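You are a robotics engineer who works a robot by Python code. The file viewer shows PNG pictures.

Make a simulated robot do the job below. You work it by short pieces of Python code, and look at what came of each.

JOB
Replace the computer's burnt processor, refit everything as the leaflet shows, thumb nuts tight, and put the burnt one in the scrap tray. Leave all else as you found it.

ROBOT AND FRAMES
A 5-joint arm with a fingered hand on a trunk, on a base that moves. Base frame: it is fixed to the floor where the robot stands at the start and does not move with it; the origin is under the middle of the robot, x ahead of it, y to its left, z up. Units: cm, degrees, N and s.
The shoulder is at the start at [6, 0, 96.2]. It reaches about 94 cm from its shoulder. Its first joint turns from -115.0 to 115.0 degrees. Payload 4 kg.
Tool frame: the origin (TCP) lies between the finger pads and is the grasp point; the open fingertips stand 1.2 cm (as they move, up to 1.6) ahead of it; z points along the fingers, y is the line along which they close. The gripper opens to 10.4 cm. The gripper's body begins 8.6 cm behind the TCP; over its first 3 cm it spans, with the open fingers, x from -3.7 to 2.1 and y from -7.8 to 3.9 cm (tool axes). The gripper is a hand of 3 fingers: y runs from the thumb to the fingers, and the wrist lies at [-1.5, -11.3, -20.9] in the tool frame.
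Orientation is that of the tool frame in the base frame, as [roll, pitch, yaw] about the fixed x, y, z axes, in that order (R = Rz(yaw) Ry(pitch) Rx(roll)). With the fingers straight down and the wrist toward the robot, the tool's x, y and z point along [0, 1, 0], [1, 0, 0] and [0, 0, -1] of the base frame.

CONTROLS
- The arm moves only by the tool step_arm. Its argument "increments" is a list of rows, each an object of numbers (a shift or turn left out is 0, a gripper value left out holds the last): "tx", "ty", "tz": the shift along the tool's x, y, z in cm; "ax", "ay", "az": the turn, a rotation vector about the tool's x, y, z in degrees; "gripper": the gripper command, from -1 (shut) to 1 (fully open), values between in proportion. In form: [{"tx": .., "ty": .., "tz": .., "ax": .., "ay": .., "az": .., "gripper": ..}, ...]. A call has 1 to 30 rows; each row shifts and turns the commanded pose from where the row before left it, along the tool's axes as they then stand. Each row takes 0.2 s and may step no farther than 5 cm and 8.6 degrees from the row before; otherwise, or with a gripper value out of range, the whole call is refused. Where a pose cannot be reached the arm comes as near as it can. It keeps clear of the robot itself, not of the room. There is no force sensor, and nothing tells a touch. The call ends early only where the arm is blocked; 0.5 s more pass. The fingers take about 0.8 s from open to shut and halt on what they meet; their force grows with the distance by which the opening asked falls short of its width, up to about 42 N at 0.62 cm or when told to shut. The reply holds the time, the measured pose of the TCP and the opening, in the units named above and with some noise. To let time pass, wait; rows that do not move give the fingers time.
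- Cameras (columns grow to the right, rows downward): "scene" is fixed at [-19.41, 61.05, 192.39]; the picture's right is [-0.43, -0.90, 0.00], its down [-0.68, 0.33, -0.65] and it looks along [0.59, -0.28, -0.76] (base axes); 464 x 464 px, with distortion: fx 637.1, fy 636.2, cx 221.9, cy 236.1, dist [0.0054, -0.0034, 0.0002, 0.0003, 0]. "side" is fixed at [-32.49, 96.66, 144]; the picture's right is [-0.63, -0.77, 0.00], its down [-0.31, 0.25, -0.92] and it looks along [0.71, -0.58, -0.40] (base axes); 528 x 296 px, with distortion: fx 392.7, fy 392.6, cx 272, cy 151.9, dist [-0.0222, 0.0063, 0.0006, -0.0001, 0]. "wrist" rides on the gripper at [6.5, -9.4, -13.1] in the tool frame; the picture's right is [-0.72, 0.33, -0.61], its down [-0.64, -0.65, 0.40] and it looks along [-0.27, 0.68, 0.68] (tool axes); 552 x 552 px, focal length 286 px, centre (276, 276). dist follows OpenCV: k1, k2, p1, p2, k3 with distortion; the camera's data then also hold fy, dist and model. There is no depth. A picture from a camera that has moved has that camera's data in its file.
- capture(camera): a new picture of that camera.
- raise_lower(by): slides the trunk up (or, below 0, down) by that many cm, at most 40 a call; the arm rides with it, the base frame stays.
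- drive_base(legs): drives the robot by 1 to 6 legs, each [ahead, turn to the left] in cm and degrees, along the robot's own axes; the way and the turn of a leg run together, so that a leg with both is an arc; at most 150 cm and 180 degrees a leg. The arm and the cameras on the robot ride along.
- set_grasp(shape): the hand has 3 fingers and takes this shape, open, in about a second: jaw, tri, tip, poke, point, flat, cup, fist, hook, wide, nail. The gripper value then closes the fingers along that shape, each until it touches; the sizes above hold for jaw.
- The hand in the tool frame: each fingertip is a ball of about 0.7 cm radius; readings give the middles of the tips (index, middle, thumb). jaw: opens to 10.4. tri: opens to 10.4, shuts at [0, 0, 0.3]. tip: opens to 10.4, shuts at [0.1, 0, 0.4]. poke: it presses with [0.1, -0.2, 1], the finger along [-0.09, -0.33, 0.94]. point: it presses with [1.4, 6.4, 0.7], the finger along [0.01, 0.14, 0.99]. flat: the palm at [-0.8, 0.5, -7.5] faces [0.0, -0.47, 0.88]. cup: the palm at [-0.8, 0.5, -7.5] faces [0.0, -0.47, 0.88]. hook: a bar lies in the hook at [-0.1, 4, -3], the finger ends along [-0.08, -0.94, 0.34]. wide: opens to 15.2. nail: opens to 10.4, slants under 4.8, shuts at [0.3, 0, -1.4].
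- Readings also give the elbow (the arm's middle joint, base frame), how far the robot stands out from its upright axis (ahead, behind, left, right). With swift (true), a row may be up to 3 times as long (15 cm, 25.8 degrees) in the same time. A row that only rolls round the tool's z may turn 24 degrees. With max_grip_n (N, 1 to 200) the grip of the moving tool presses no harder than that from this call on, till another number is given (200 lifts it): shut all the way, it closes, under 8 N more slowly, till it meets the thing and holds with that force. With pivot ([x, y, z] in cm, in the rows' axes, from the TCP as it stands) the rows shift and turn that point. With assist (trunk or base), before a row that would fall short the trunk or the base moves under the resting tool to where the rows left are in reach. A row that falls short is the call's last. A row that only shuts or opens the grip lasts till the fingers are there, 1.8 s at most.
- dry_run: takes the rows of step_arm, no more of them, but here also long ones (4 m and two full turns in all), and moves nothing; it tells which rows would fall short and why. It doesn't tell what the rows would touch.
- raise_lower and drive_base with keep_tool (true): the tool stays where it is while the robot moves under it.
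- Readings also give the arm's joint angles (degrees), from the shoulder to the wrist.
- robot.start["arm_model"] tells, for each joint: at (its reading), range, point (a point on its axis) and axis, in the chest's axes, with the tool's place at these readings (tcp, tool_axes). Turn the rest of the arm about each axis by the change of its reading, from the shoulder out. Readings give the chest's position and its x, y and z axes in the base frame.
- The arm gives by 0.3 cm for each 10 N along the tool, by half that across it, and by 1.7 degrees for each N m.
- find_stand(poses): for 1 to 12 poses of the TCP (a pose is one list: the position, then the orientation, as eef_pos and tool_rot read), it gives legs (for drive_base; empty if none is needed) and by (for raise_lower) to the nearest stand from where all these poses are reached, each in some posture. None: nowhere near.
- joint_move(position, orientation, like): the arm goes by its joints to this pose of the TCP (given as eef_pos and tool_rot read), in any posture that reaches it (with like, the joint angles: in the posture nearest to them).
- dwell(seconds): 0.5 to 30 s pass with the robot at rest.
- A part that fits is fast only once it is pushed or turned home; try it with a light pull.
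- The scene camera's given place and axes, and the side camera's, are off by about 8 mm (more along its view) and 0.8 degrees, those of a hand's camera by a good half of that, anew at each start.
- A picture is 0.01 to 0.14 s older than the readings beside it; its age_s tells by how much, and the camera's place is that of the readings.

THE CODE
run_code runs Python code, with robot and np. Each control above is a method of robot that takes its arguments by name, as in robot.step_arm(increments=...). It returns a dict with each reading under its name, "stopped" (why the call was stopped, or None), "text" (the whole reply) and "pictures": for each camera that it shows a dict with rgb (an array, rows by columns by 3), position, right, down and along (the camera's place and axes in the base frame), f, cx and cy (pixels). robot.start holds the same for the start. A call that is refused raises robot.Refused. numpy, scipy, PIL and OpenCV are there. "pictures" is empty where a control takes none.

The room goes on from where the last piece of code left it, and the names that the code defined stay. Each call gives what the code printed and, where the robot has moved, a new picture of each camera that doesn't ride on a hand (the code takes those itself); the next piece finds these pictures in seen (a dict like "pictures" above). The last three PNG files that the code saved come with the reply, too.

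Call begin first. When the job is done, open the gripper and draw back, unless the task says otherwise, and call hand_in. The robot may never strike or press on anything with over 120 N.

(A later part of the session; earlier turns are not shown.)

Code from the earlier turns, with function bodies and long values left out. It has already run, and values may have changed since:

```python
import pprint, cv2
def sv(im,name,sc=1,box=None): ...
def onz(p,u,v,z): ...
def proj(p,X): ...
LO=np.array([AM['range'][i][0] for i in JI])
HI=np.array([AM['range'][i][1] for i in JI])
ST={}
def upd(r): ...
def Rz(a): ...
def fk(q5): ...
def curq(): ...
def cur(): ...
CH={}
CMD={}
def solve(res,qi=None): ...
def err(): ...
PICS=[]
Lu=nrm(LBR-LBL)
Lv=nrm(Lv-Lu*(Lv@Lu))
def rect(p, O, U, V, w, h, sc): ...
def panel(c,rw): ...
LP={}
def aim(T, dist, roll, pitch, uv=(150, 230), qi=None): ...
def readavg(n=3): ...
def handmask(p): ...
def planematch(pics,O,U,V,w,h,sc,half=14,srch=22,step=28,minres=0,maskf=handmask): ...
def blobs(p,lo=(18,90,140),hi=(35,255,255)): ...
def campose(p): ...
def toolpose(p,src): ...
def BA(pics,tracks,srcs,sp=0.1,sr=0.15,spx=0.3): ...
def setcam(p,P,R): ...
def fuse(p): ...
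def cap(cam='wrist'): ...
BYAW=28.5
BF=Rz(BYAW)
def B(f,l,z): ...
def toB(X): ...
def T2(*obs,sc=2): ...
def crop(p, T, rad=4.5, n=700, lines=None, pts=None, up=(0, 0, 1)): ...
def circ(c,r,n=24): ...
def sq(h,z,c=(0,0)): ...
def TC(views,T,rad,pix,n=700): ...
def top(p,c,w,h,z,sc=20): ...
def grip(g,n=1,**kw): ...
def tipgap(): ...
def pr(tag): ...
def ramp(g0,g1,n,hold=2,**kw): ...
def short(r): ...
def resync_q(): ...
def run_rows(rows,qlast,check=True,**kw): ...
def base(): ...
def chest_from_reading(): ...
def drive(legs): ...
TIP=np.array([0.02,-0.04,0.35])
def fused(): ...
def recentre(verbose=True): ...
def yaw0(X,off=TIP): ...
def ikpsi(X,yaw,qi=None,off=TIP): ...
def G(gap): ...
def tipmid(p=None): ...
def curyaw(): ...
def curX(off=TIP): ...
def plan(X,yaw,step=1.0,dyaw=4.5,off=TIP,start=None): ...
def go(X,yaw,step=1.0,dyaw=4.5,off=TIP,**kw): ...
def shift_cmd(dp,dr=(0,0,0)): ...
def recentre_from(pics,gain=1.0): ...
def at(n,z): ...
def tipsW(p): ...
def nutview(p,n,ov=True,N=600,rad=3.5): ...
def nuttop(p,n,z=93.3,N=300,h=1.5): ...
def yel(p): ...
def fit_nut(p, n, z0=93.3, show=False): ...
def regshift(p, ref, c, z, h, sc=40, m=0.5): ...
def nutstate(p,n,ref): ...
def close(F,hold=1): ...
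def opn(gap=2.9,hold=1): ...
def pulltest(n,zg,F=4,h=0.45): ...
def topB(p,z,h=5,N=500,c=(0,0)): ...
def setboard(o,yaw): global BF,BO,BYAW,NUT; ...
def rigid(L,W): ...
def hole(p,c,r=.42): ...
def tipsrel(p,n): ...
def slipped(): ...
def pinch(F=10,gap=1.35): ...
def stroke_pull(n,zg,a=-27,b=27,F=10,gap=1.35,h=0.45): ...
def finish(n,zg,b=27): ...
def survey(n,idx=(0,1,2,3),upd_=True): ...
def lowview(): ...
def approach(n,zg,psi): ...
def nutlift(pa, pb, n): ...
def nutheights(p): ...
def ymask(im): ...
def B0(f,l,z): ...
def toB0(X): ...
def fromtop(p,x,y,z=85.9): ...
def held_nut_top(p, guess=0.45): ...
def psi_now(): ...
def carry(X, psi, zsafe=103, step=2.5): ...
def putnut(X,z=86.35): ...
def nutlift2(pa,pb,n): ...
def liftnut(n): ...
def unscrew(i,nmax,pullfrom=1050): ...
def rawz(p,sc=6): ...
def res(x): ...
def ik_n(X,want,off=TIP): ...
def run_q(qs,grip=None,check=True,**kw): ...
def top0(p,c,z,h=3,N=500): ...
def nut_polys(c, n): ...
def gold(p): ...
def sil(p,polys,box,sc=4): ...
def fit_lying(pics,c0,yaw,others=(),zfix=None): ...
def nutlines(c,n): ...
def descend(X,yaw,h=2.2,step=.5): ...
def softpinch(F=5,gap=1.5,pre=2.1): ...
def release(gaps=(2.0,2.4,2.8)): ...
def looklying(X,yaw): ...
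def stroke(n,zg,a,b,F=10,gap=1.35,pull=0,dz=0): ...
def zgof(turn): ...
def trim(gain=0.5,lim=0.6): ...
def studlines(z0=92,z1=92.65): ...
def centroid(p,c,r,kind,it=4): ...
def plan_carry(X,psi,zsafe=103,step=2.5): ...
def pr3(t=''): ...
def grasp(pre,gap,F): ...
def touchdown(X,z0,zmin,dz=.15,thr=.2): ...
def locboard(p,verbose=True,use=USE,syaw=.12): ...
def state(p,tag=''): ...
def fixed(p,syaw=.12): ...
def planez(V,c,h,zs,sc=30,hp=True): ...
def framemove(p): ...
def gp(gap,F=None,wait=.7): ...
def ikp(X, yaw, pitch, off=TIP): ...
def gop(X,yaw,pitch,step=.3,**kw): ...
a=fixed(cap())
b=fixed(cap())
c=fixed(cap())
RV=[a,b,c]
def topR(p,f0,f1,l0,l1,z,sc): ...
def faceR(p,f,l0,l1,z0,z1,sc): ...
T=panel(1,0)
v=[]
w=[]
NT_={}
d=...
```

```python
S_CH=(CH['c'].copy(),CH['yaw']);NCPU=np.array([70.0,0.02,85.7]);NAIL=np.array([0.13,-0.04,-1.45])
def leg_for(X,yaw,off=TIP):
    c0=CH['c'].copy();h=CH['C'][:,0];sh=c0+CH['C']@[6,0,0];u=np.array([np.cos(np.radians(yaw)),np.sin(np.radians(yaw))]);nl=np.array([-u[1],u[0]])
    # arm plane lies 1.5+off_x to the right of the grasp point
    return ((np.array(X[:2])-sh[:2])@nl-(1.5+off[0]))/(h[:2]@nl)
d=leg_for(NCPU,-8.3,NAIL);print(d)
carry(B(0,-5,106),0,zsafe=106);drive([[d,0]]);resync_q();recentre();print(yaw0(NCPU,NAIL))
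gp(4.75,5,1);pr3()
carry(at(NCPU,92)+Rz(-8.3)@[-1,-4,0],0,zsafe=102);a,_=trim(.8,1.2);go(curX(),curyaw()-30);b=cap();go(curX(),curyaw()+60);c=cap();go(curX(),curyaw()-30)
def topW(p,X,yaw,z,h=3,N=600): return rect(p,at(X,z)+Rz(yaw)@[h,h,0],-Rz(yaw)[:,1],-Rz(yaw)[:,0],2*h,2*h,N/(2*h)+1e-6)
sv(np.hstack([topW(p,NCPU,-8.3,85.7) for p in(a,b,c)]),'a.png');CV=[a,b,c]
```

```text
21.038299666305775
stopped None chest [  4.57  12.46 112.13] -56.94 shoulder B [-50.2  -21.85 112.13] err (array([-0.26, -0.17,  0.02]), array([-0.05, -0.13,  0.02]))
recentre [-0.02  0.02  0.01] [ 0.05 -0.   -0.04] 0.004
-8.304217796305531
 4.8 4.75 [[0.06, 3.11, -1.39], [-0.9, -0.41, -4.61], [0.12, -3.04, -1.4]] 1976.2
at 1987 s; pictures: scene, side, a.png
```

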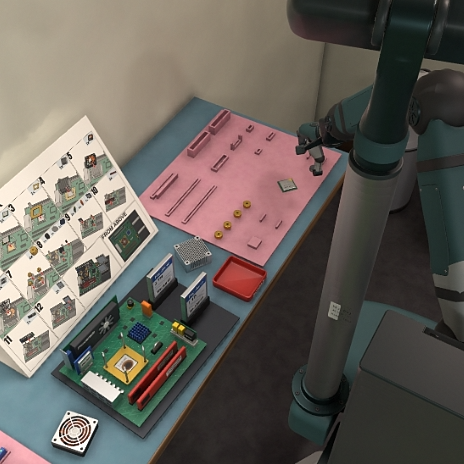

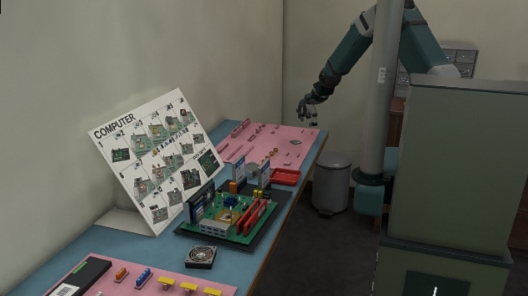

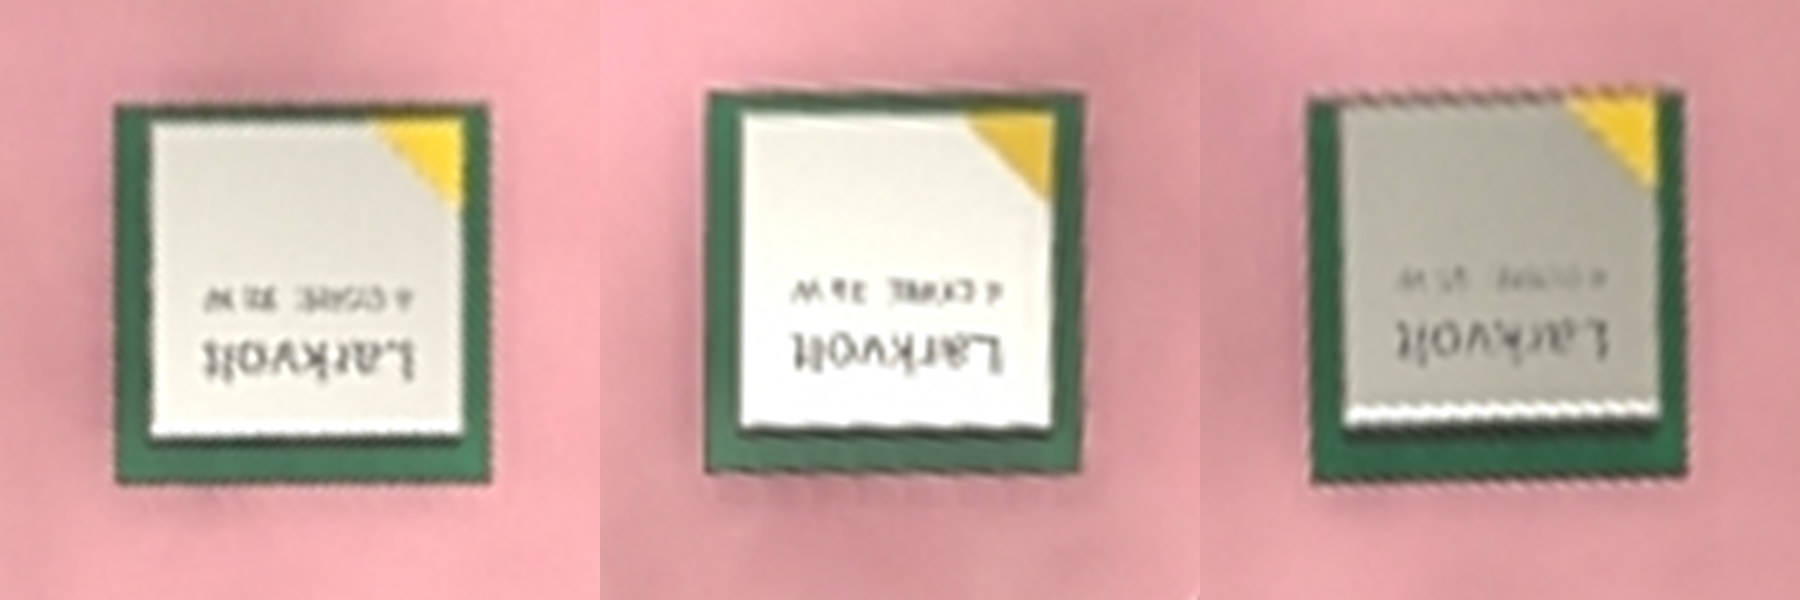

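```python
NCPU=NCPU+Rz(-8.3)@[.06,0,0]
def touchdown(X,z0,zmin,dz=.12,thr=.15,off=TIP,yaw=None):
    yaw=curyaw() if yaw is None else yaw
    go(at(X,z0+1.5),yaw,step=1,off=off);trim(.5);go(at(X,z0+.6),yaw,step=.5,off=off);trim(.5);go(at(X,z0),yaw,step=.3,off=off);z=z0;p=cap();e0=p['tool'][0][2]-CMD['p'][2];log=[round(e0,2)]
    while z>zmin+1e-6:
        z-=dz;go(at(X,z),yaw,off=off);p=cap();e=p['tool'][0][2]-CMD['p'][2];log.append(round(e,2))
        if e-max(e0,0)>thr:break
    print('touchdown',round(z,2),[float(x) for x in log],'tip z',[t[2].round(2) for t in tipsW(p)[::2]]);return p
a=touchdown(NCPU,86.5,85.9,off=NAIL,yaw=-8.3)
upd(robot.step_arm(increments=[{'gripper':G(2.9)},{},{}],max_grip_n=5));pr3('shut');upd(robot.dwell(seconds=1));pr3();b=cap()
go(curX(NAIL)+[0,0,1.2],curyaw(),step=.6,off=NAIL);c=cap();pr3()
sv(np.hstack([crop(p,NCPU+[0,0,.7],3.5,600,pts=tipsW(p)[::2]) for p in(a,b,c)]),'a.png')
```

```text
touchdown 86.26 [0.04, 0.13, 0.21] tip z [np.float64(86.4), np.float64(86.42)]
shut 3.29 3.26 [[0.26, 2.24, -1.37], [-0.9, -0.41, -4.61], [0.22, -2.42, -1.51]] 1993.5
 2.68 2.58 [[0.17, 1.89, -1.54], [-0.86, -0.41, -5.27], [0.27, -2.09, -1.57]] 1994.5
 2.96 3.07 [[0.15, 2.17, -1.4], [-0.91, -0.38, -4.74], [0.16, -2.3, -1.51]] 1995.5
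at 1996 s; pictures: scene, side, a.png
```

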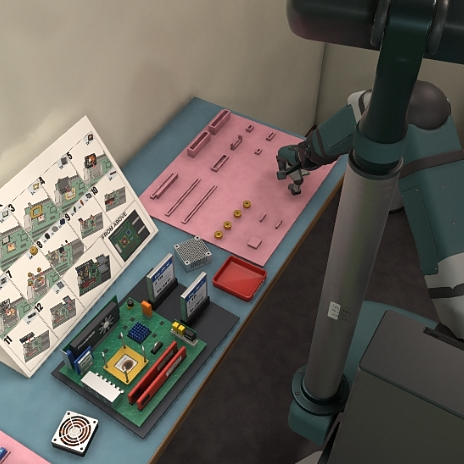

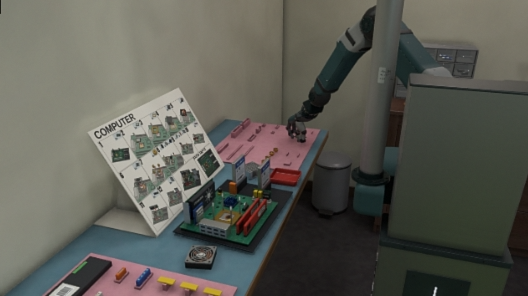

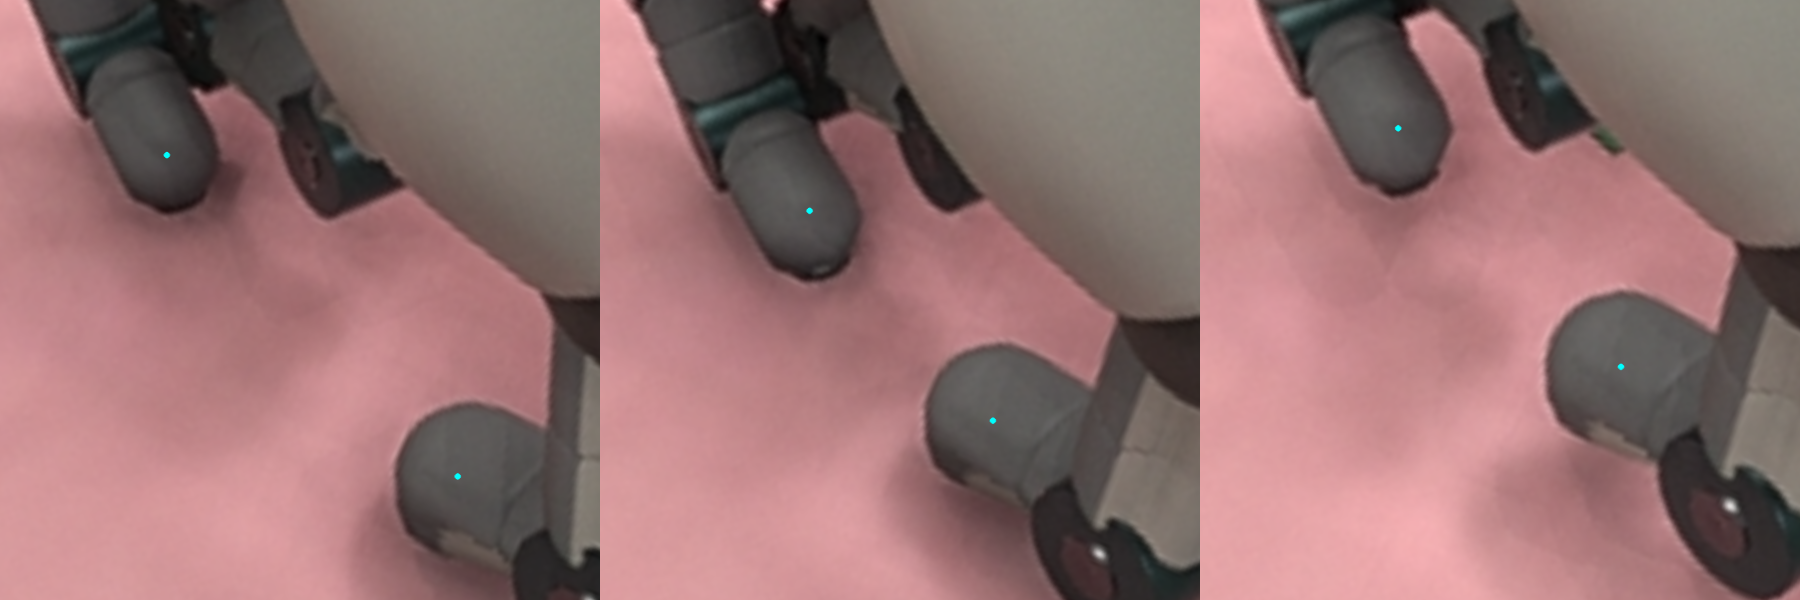

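```python
print(curX(NAIL),curyaw(),CMD['q'])
X=curX(NAIL)
go(at(X,92),curyaw(),step=1.5,off=NAIL)
p=cap();sv(p['rgb'],'w.png',1.5)
go(at(X,100),curyaw(),step=2,off=NAIL)
p2=cap();sv(p2['rgb'],'w2.png',1.5)
print(NCPU)
```

```text
[70.06  0.01 87.46] -8.300000000000153 [-48.64  46.02  97.01  -0.03   0.01]
[70.06  0.01 85.7 ]
at 1998 s; pictures: scene, side, w.png, w2.png
```

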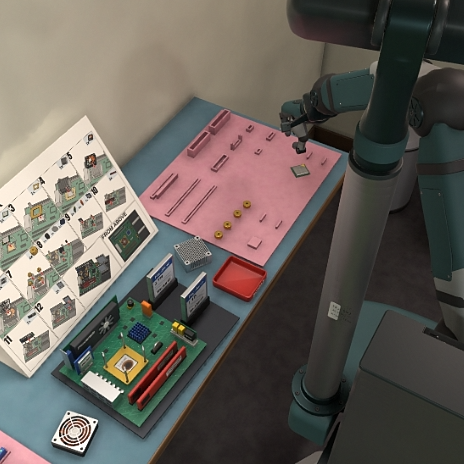

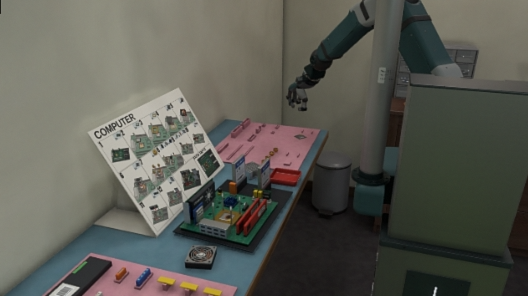

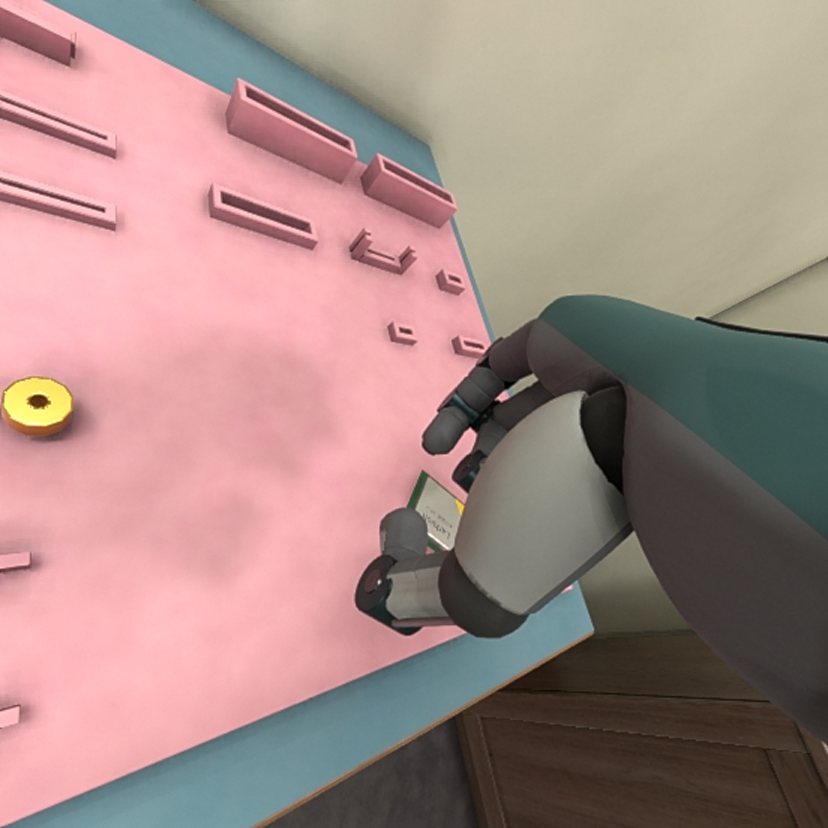

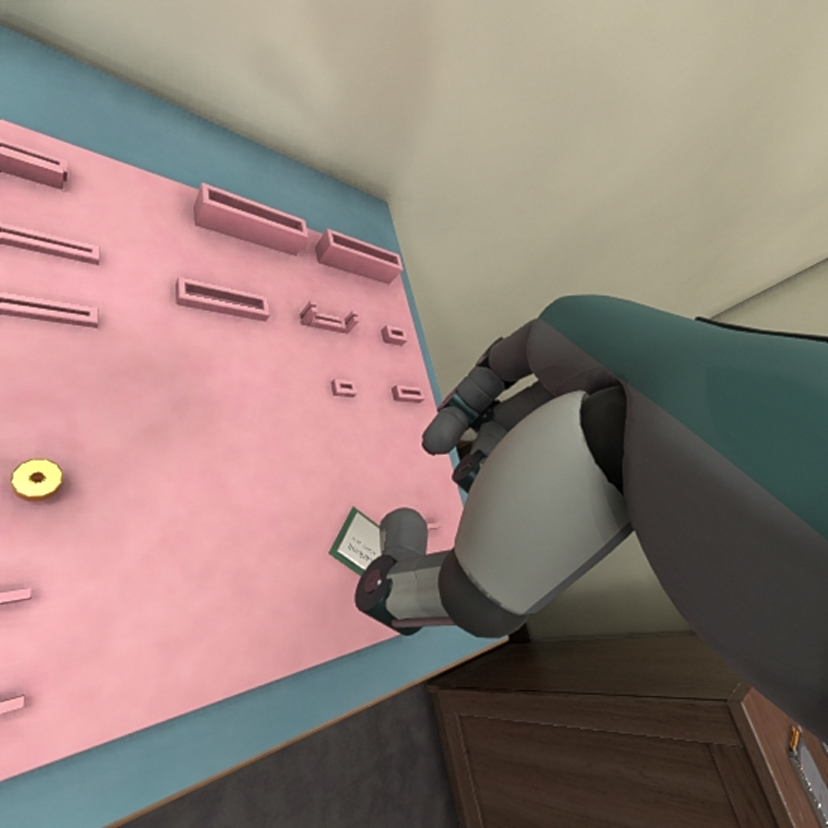

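```python
s0=robot.start['pictures']['scene'];s1=seen['scene']
a=s0['rgb'][130:210,260:340];b=s1['rgb'][130:210,260:340]
sv(np.hstack([a,b]),'cmp.png',6)
ims=[topW(q,NCPU,0,85.8,h=8,N=480) for q in [p,p2]+list(CV)]
sv(np.vstack([np.hstack(ims[:3]),np.hstack([ims[3],ims[4],ims[4]*0])]),'t.png',1)
for q in CV: print(q['position'],q['tool'][0],q['q'],q['eef'][0])
print(p['position'],p['tool'][0],p['eef'][0],CH)
```

```text
[ 60.54   4.17 105.31] [68.39 -3.84 92.27] [-45.   37.3 100.3   5.4  -0.1] [68.29 -3.79 92.25]
[ 61.71   2.58 106.82] [68.32 -3.94 92.33] [-43.2  36.  107.9  -6.8  36.4] [68.3  -3.95 92.19]
[ 56.15   3.83 101.82] [68.39 -3.64 92.31] [-47.3  36.2 104.8  -4.  -35.5] [68.32 -3.6  92.2 ]
[ 61.72   7.34 103.65] [70.03 -0.17 90.6 ] [69.99 -0.24 90.51] {'C': array([[ 0.55,  0.84,  0.  ],
       [-0.84,  0.55,  0.  ],
       [ 0.  , -0.  ,  1.  ]]), 'c': array([  4.57,  12.46, 112.13]), 'yaw': np.float64(-56.936021466054136)}
at 1998 s; pictures: cmp.png, t.png
```

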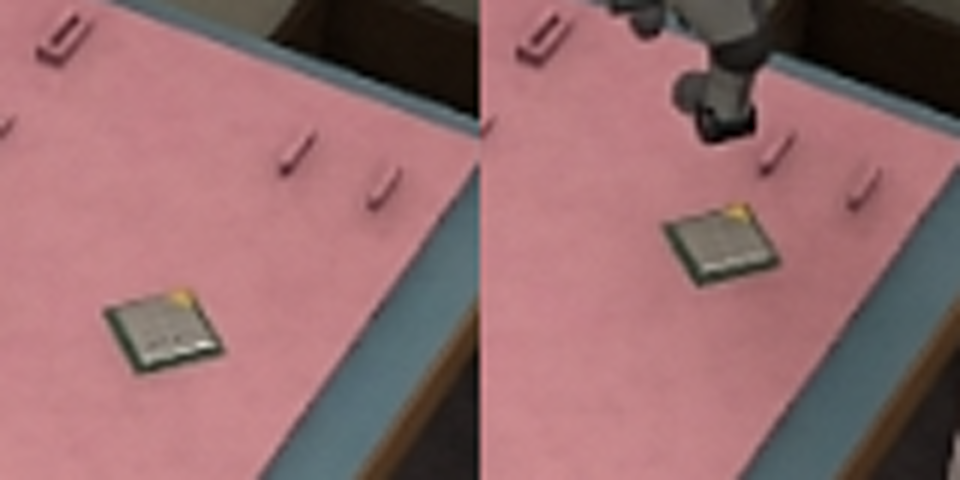

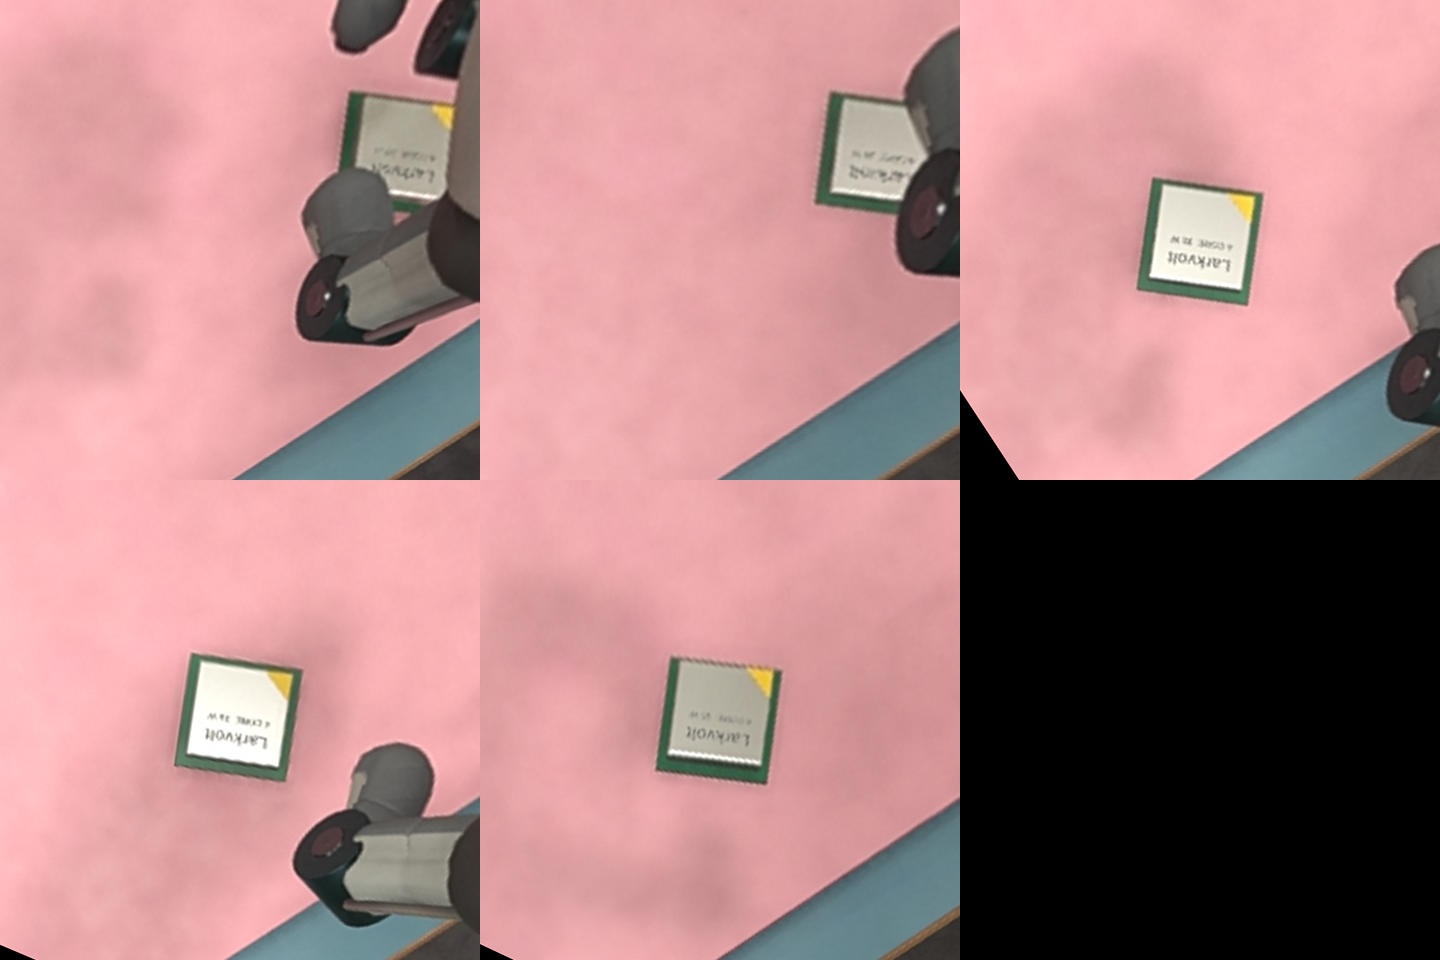

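```python
i0=[i for i,q in enumerate(PICS) if q is CV[0]][0]
print(i0,len(PICS))
L=PICS[i0:]
for q in L: print(q['tool'][0],q['cmd'][0],q['q'],np.round(q['tips'][:,2],2))
ims=[cv2.resize(q['rgb'],(368,368),interpolation=cv2.INTER_AREA) for q in L[:16]]
while len(ims)%4: ims.append(ims[0]*0)
sv(np.vstack([np.hstack(ims[i:i+4]) for i in range(0,len(ims),4)]),'t.png',1)
```

```text
494 506
[68.39 -3.84 92.27] [68.47 -3.82 92.35] [-45.   37.3 100.3   5.4  -0.1] [-1.39 -4.61 -1.4 ]
[68.32 -3.94 92.33] [68.3  -3.95 92.25] [-43.2  36.  107.9  -6.8  36.4] [-1.39 -4.61 -1.4 ]
[68.39 -3.64 92.31] [68.37 -3.68 92.27] [-47.3  36.2 104.8  -4.  -35.5] [-1.39 -4.61 -1.4 ]
[70.16 -0.12 86.55] [70.08 -0.12 86.55] [-48.6  45.5  96.9   0.7   0.2] [-1.39 -4.61 -1.4 ]
[70.12 -0.12 85.71] [70.08 -0.12 85.65] [-48.6  46.5  96.9  -0.4   0.2] [-1.39 -4.61 -1.4 ]
[70.05 -0.1  85.09] [70.08 -0.12 85.05] [-48.6  47.1  96.8  -0.9  -0.1] [-1.39 -4.61 -1.4 ]
[70.08 -0.06 85.06] [70.08 -0.12 84.93] [-48.7  47.2  96.7  -0.9  -0.1] [-1.39 -4.61 -1.4 ]
[70.05 -0.06 85.02] [70.08 -0.12 84.81] [-48.7  47.3  96.7  -0.8  -0.1] [-1.39 -4.61 -1.4 ]
[70.05 -0.07 84.88] [70.08 -0.12 84.81] [-48.7  47.4  96.7  -1.1  -0.1] [-1.54 -5.27 -1.57]
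[70.07 -0.13 86.03] [70.08 -0.12 86.01] [-48.6  46.   97.    0.1  -0.2] [-1.4  -4.74 -1.51]
[70.03 -0.17 90.6 ] [70.08 -0.12 90.55] [-48.6  40.5  97.7   4.8  -0.2] [-1.4  -4.74 -1.51]
[70.   -0.04 98.62] [70.08 -0.12 98.55] [-48.7  32.3  96.4  14.2  -0.1] [-1.4  -4.74 -1.51]
at 1998 s; pictures: t.png
```

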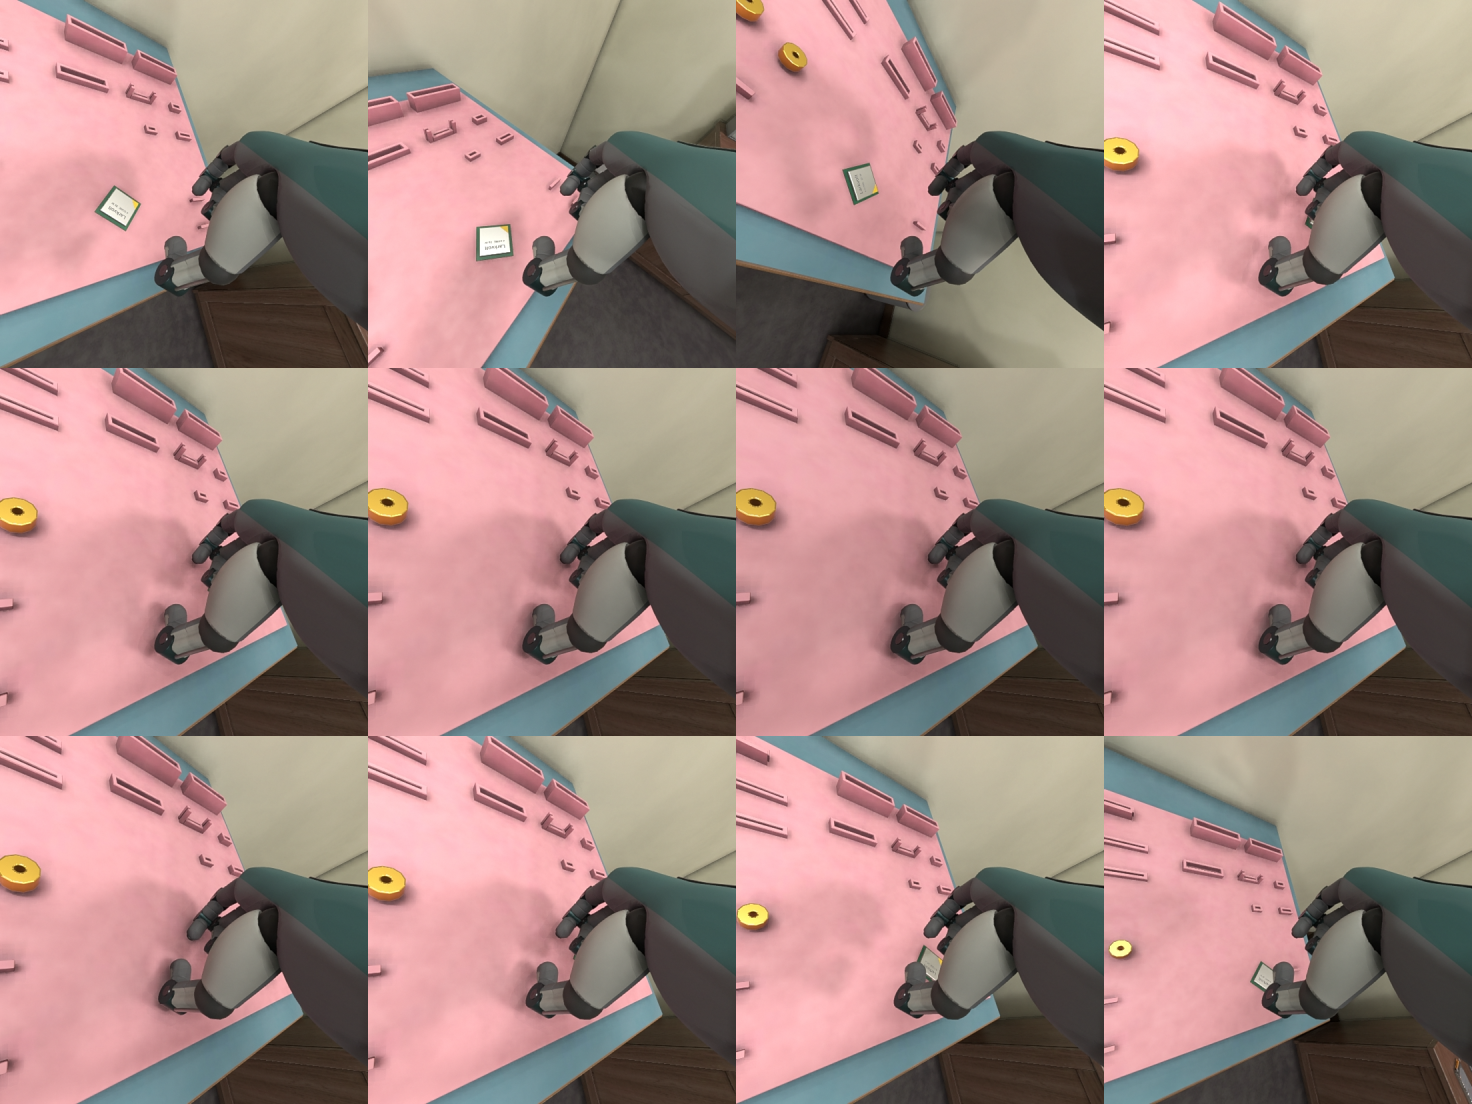

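```python
import linecache
NCPU=np.array([72.95,-5.45,85.7])
d=leg_for(NCPU,-8.3,NAIL);print(d)
drive([[d,0]]);resync_q();recentre();print(yaw0(NCPU,NAIL))
gp(4.75,5,1);pr3()
carry(at(NCPU,93)+Rz(-8.3)@[-1,-4,0],0,zsafe=98);a,_=trim(.8,1.2);go(curX(),curyaw()-25);b=cap();go(curX(),curyaw()+50);c=cap();go(curX(),curyaw()-25)
sv(np.hstack([topW(p,NCPU,-8.3,85.7) for p in(a,b,c)]),'a.png');CV=[a,b,c]
```

```text
6.632901951053163
stopped None chest [  8.04   6.9  112.11] -56.89 shoulder B [-49.86 -28.39 112.11] err (array([ 0.1 , -0.06,  0.06]), array([-0.06,  0.22,  0.16]))
recentre [ 0.09 -0.1   0.03] [-0.04  0.07 -0.  ] 0.013
-8.303157288057433
 4.79 4.81 [[0.09, 3.12, -1.42], [-0.91, -0.38, -4.74], [0.06, -3.09, -1.39]] 2001.8
at 2009 s; pictures: scene, side, a.png
```

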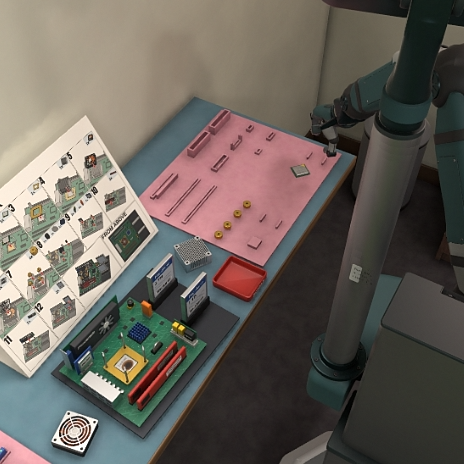

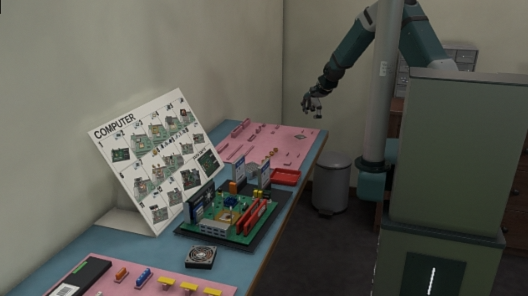

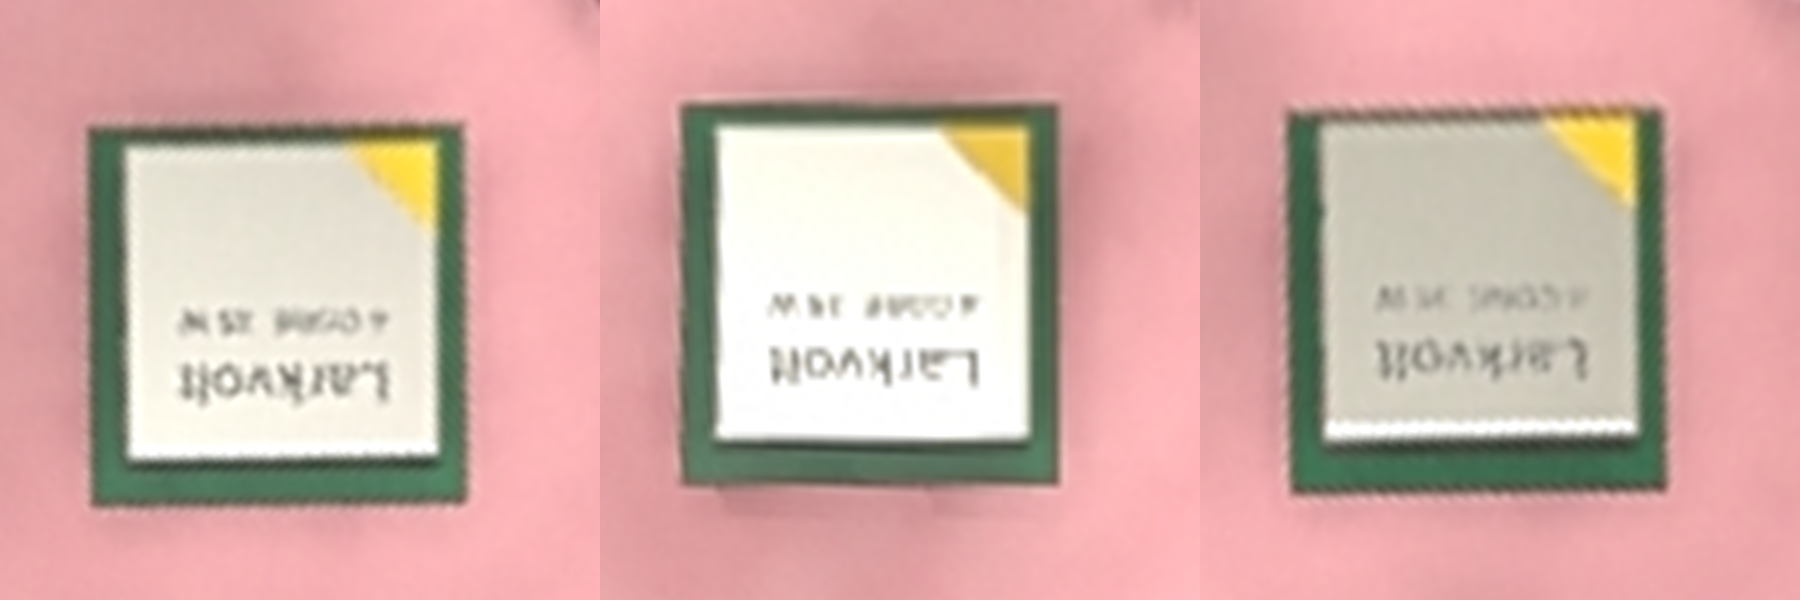

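```python
NCPU=NCPU+Rz(-8.3)@[-.04,.25,0]
go(at(NCPU,93),-8.0,step=1.2,off=NAIL);a0=cap()
a=touchdown(NCPU,86.6,86.1,off=NAIL,yaw=-8.0)
sv(np.hstack([crop(p,NCPU+[0,0,.7],4.5,700,pts=tipsW(p)[::2],lines=[[NCPU+Rz(-8)@[x*1.875,y*1.875,0] for x,y in[(1,1),(1,-1),(-1,-1),(-1,1),(1,1)]]]) for p in(a0,a)]),'a.png')
```

```text
touchdown 86.24 [0.02, 0.07, 0.15, 0.27] tip z [np.float64(86.48), np.float64(86.45)]
at 2015 s; pictures: scene, side, a.png
```

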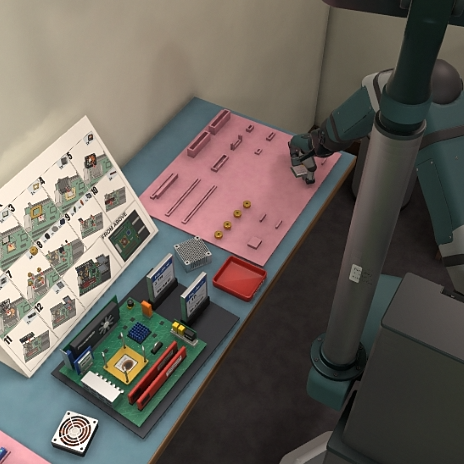

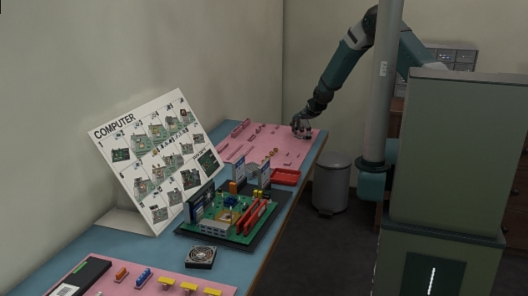

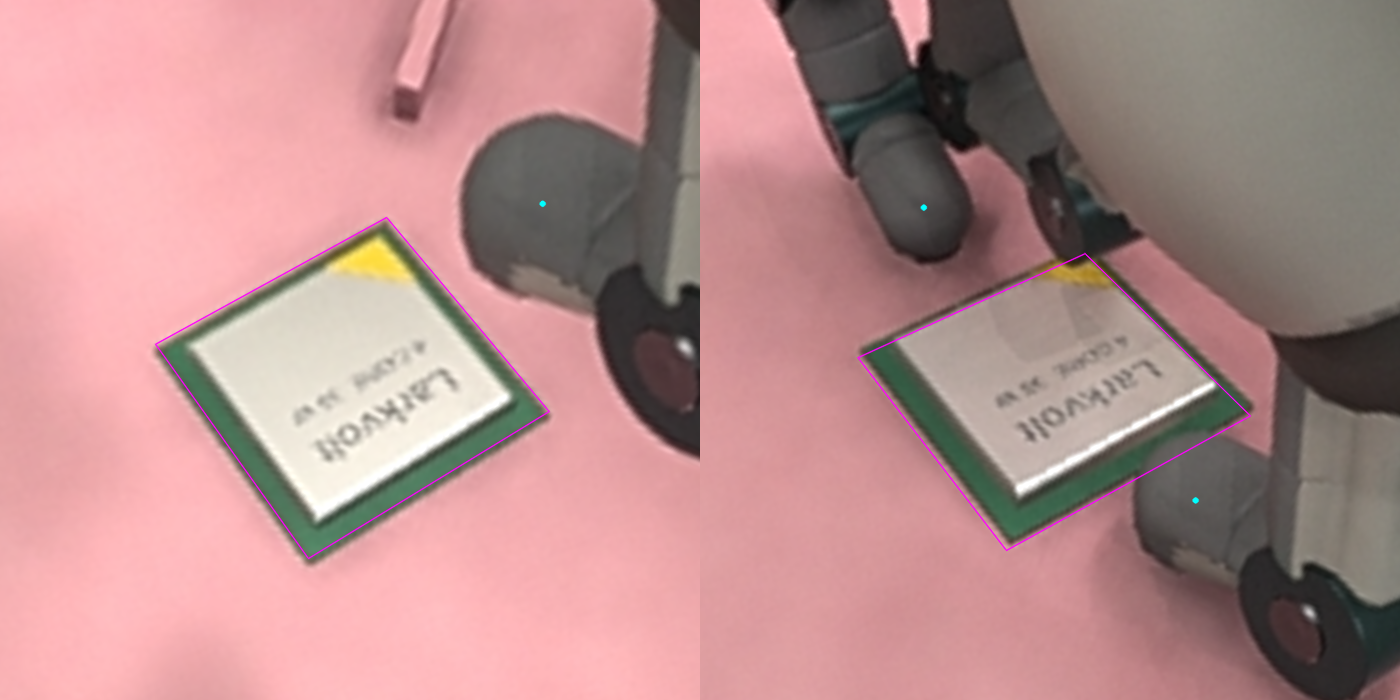

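```python
upd(robot.step_arm(increments=[{'gripper':G(2.7)},{},{}],max_grip_n=5));pr3('shut');upd(robot.dwell(seconds=1));pr3();b=cap()
go(curX(NAIL)+[0,0,1.6],curyaw(),step=.8,off=NAIL);c=cap();pr3()
sv(np.hstack([crop(p,NCPU+[0,0,.7],4,700,pts=tipsW(p)[::2]) for p in(b,c)]),'a.png');print(tipsW(b),tipsW(c))
```

```text
shut 3.37 3.39 [[0.16, 2.37, -1.4], [-0.89, -0.33, -5.72], [0.12, -2.42, -1.45]] 2016.0
 3.37 3.39 [[0.16, 2.37, -1.4], [-0.89, -0.33, -5.72], [0.12, -2.42, -1.45]] 2017.0
 3.35 3.39 [[0.16, 2.37, -1.4], [-0.89, -0.33, -5.72], [0.12, -2.42, -1.45]] 2017.8
[array([75.4 , -5.46, 86.33]), array([72.58, -6.12, 90.65]), array([70.65, -4.83, 86.38])] [array([75.44, -5.57, 87.78]), array([72.62, -6.24, 92.11]), array([70.69, -4.95, 87.84])]
at 2018 s; pictures: scene, side, a.png
```

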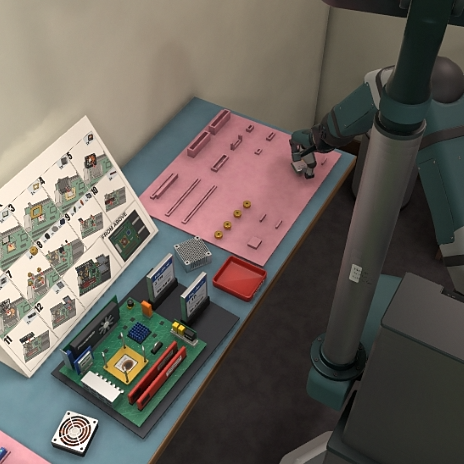

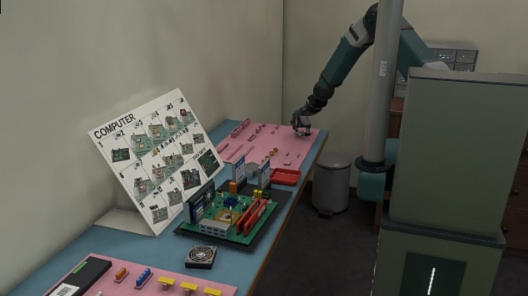

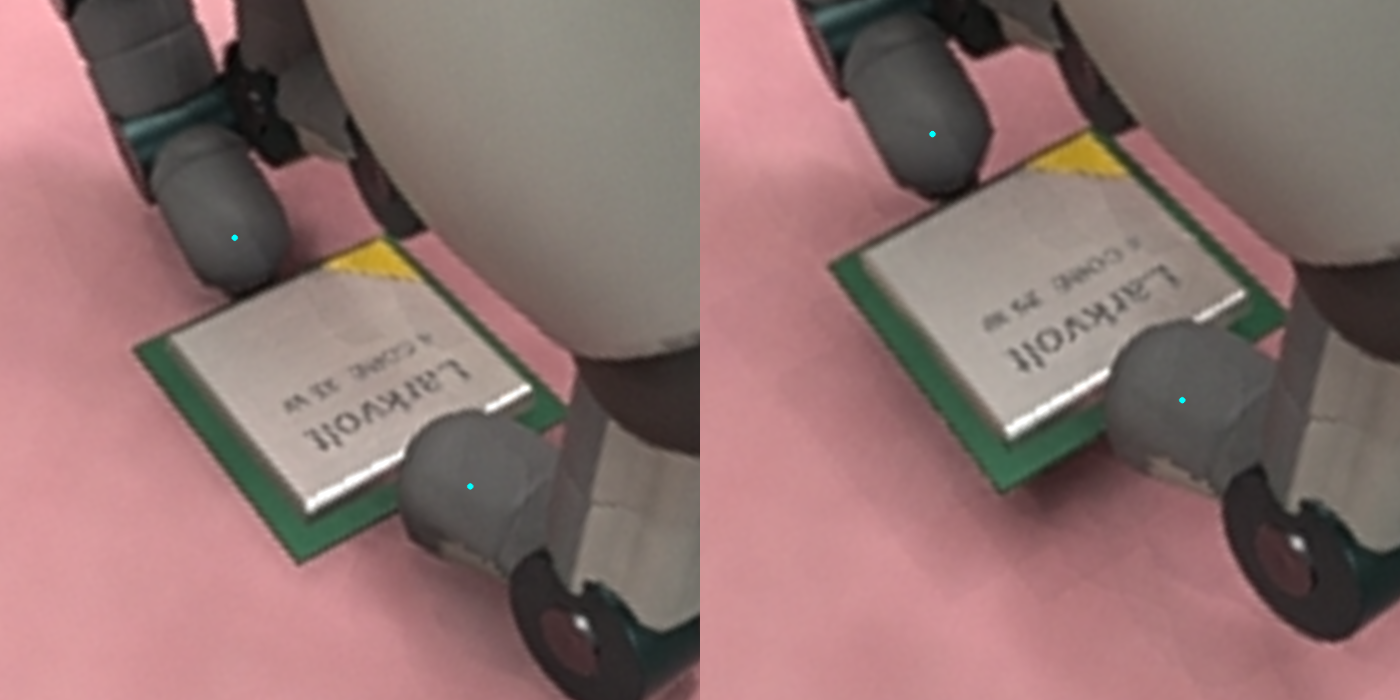

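```python
print(LO,HI,CMD['q'])
sh=CH['c']+CH['C']@[6,0,0]
def ikroll(X,r,qi=None,off=NAIL):
    q,e=solve(lambda P,R,q:np.r_[5*(P+R@off-X),q[4]-r,1.0*(R[:,2]-[0,0,-1])],qi)
    P,R=fk(q);return q,np.linalg.norm(P+R@off-X),np.degrees(np.arccos(-R[2,2])),np.degrees(np.arctan2(R[1,1],R[0,1]))
for f,l in[(-3.4,-38.9),(-3,-53),(-4,-56),(0,-55)]:
    X=B0(f,l,86.4);print(f,l,X,'radial',np.linalg.norm((X-sh)[:2]),'yaw0',yaw0(X,NAIL))
    for s in(1,-1):
        qi=None
        for r in np.linspace(0,s*171.5,8): qi,e,t,y=ikroll(X,r,qi)
        print('  ',qi,round(e,2),round(t,1),round(y,1))
sv(topW(seen['scene'],B0(4,-50,85.5),28.5,85.5,h=22,N=880),'a.png')
```

```text
[-112.  -18.    2. -115. -172.] [112. 155. 147. 115. 172.] [-48.85  44.82  98.61  -0.41  -0.05]
-3.4 -38.9 [57.6  15.45 86.4 ] radial 48.22852297383176 yaw0 14.392732686563292
   [-74.71  57.35  75.2   84.16 171.5 ] 0.0 5.1 -155.4
   [ -75.65   58.22   73.96   84.52 -171.5 ] 0.0 5.1 -168.0
-3 -53 [64.67  3.25 86.4 ] radial 53.375529347434146 yaw0 -0.2943478971252153
   [-59.69  66.5   56.48  93.73 171.5 ] 0.0 5.1 -170.4
   [ -60.55   67.61   54.75   94.35 -171.5 ] 0.0 5.1 176.9
-4 -56 [65.23  0.14 86.4 ] radial 53.938475449111564 yaw0 -3.5994152867993816
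   [-56.36  67.75  53.96  95.   171.5 ] 0.0 5.1 -173.8
   [ -57.2    68.91   52.13   95.67 -171.5 ] 0.0 5.1 173.5
0 -55 [68.27  2.92 86.4 ] radial 56.95823883733875 yaw0 -0.6057097084350246
   [-59.19  76.44  36.51 103.75 171.5 ] 0.0 5.1 -170.9
   [ -59.99   78.33   33.24  105.14 -171.5 ] 0.0 5.1 176.3
at 2018 s; pictures: a.png
```

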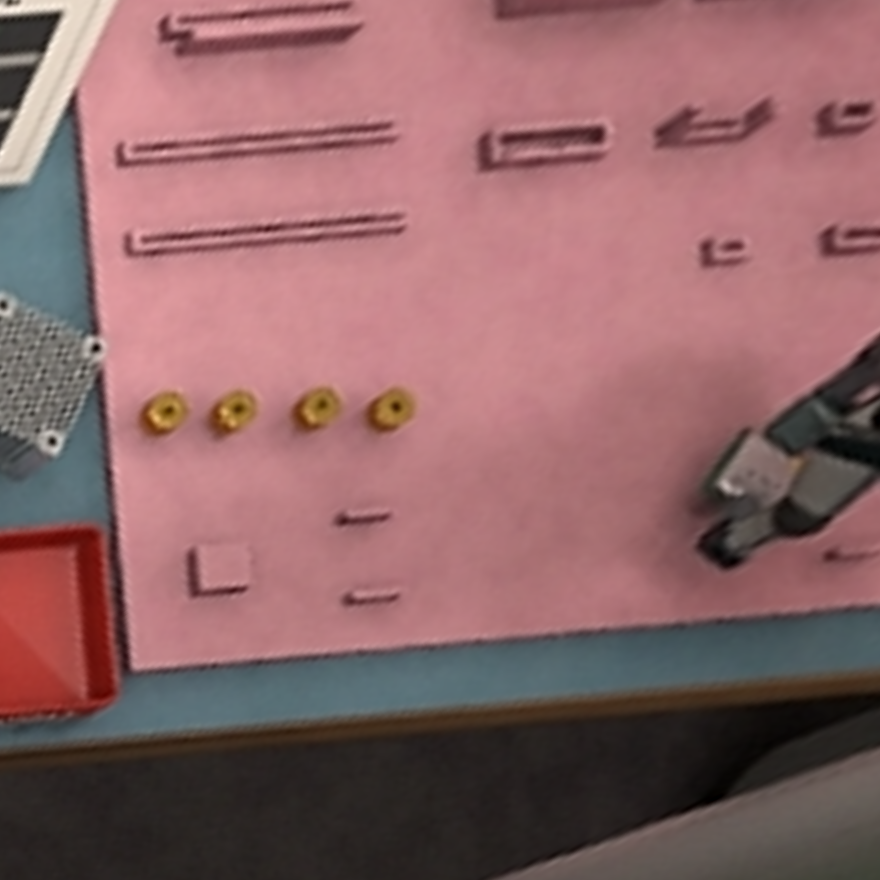

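```python
NC2=B0(-2.5,-55,85.7)
go(at(curX(NAIL),93),curyaw(),step=.8,off=NAIL);X=at(NC2,93);go(X,yaw0(X,NAIL),step=1.2,off=NAIL);pr3();p0=cap()
qs=[];qi=None
for r in np.linspace(0,-171,35)[1:]:
    qi,e,t,y=ikroll(X,r,qi);qs.append(qi)
print(np.array(qs)[::4],y,t)
run_q(qs[:17]);pr3();p1=cap()
if ST['finger_gap']>3.1:
    run_q(qs[17:]);pr3();p2=cap()
    sv(np.hstack([p['rgb'][230:480,180:430] for p in(p0,p1,p2)]),'a.png',2)
print(err(),curq())
```

```text
3.25 3.39 [[0.16, 2.37, -1.4], [-0.89, -0.33, -5.72], [0.12, -2.42, -1.45]] 2021.9
[[ -55.29   30.17  115.09   -2.14   -5.03]
 [ -56.4    30.66  112.59    2.46  -25.14]
 [ -57.55   32.17  107.65   12.25  -45.26]
 [ -58.6    35.6    99.4    27.58  -65.38]
 [ -59.43   41.73   87.51   47.38  -85.5 ]
 [ -59.93   49.75   73.77   67.97 -105.62]
 [ -60.04   57.24   61.53   85.   -125.74]
 [ -59.75   62.32   53.22   96.42 -145.86]
 [ -59.1    64.39   49.71  102.08 -165.97]] 174.81855176995327 5.425786400458778
 2.67 2.83 [[0.2, 2.03, -1.36], [-0.84, -0.34, -4.72], [0.18, -2.2, -1.52]] 2025.7
(array([ 0.1 ,  0.  , -0.06]), array([-0.03,  0.28,  0.07])) [-59.5  41.6  87.7  47.4 -85.6]
at 2026 s; pictures: scene, side
```

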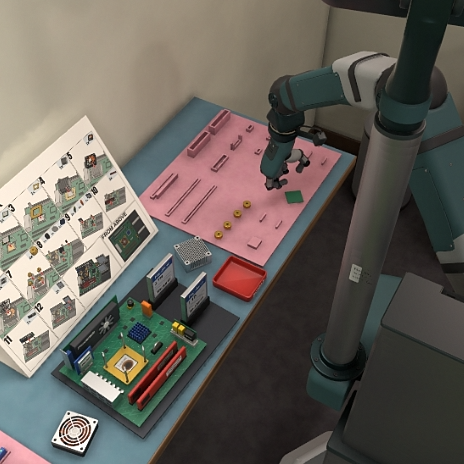

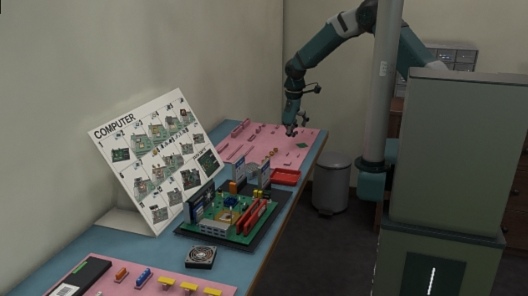

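```python
sv(np.hstack([p['rgb'][150:500,100:450] for p in(p0,p1)]),'a.png',2)
run_q(qs[:16][::-1]);go(X,yaw0(X,NAIL),off=NAIL)
Y=onz(seen['scene'],294,197,85.9);print(Y,toB0(Y))
Z=at(Y,94)+Rz(0)@[-1,-4,0];go(Z,yaw0(Z,NAIL),step=1.5,off=NAIL);a,_=trim(.8,1.2)
go(curX(),curyaw()-25);b=cap();go(curX(),curyaw()+50);c=cap();go(curX(),curyaw()-25)
sv(np.hstack([topW(p,Y,0,85.95,4) for p in(a,b,c)]),'b.png');CV=[a,b,c]
```

```text
[66.4   1.29 85.9 ] [ -2.42 -55.54  85.9 ]
at 2038 s; pictures: scene, side, a.png, b.png
```

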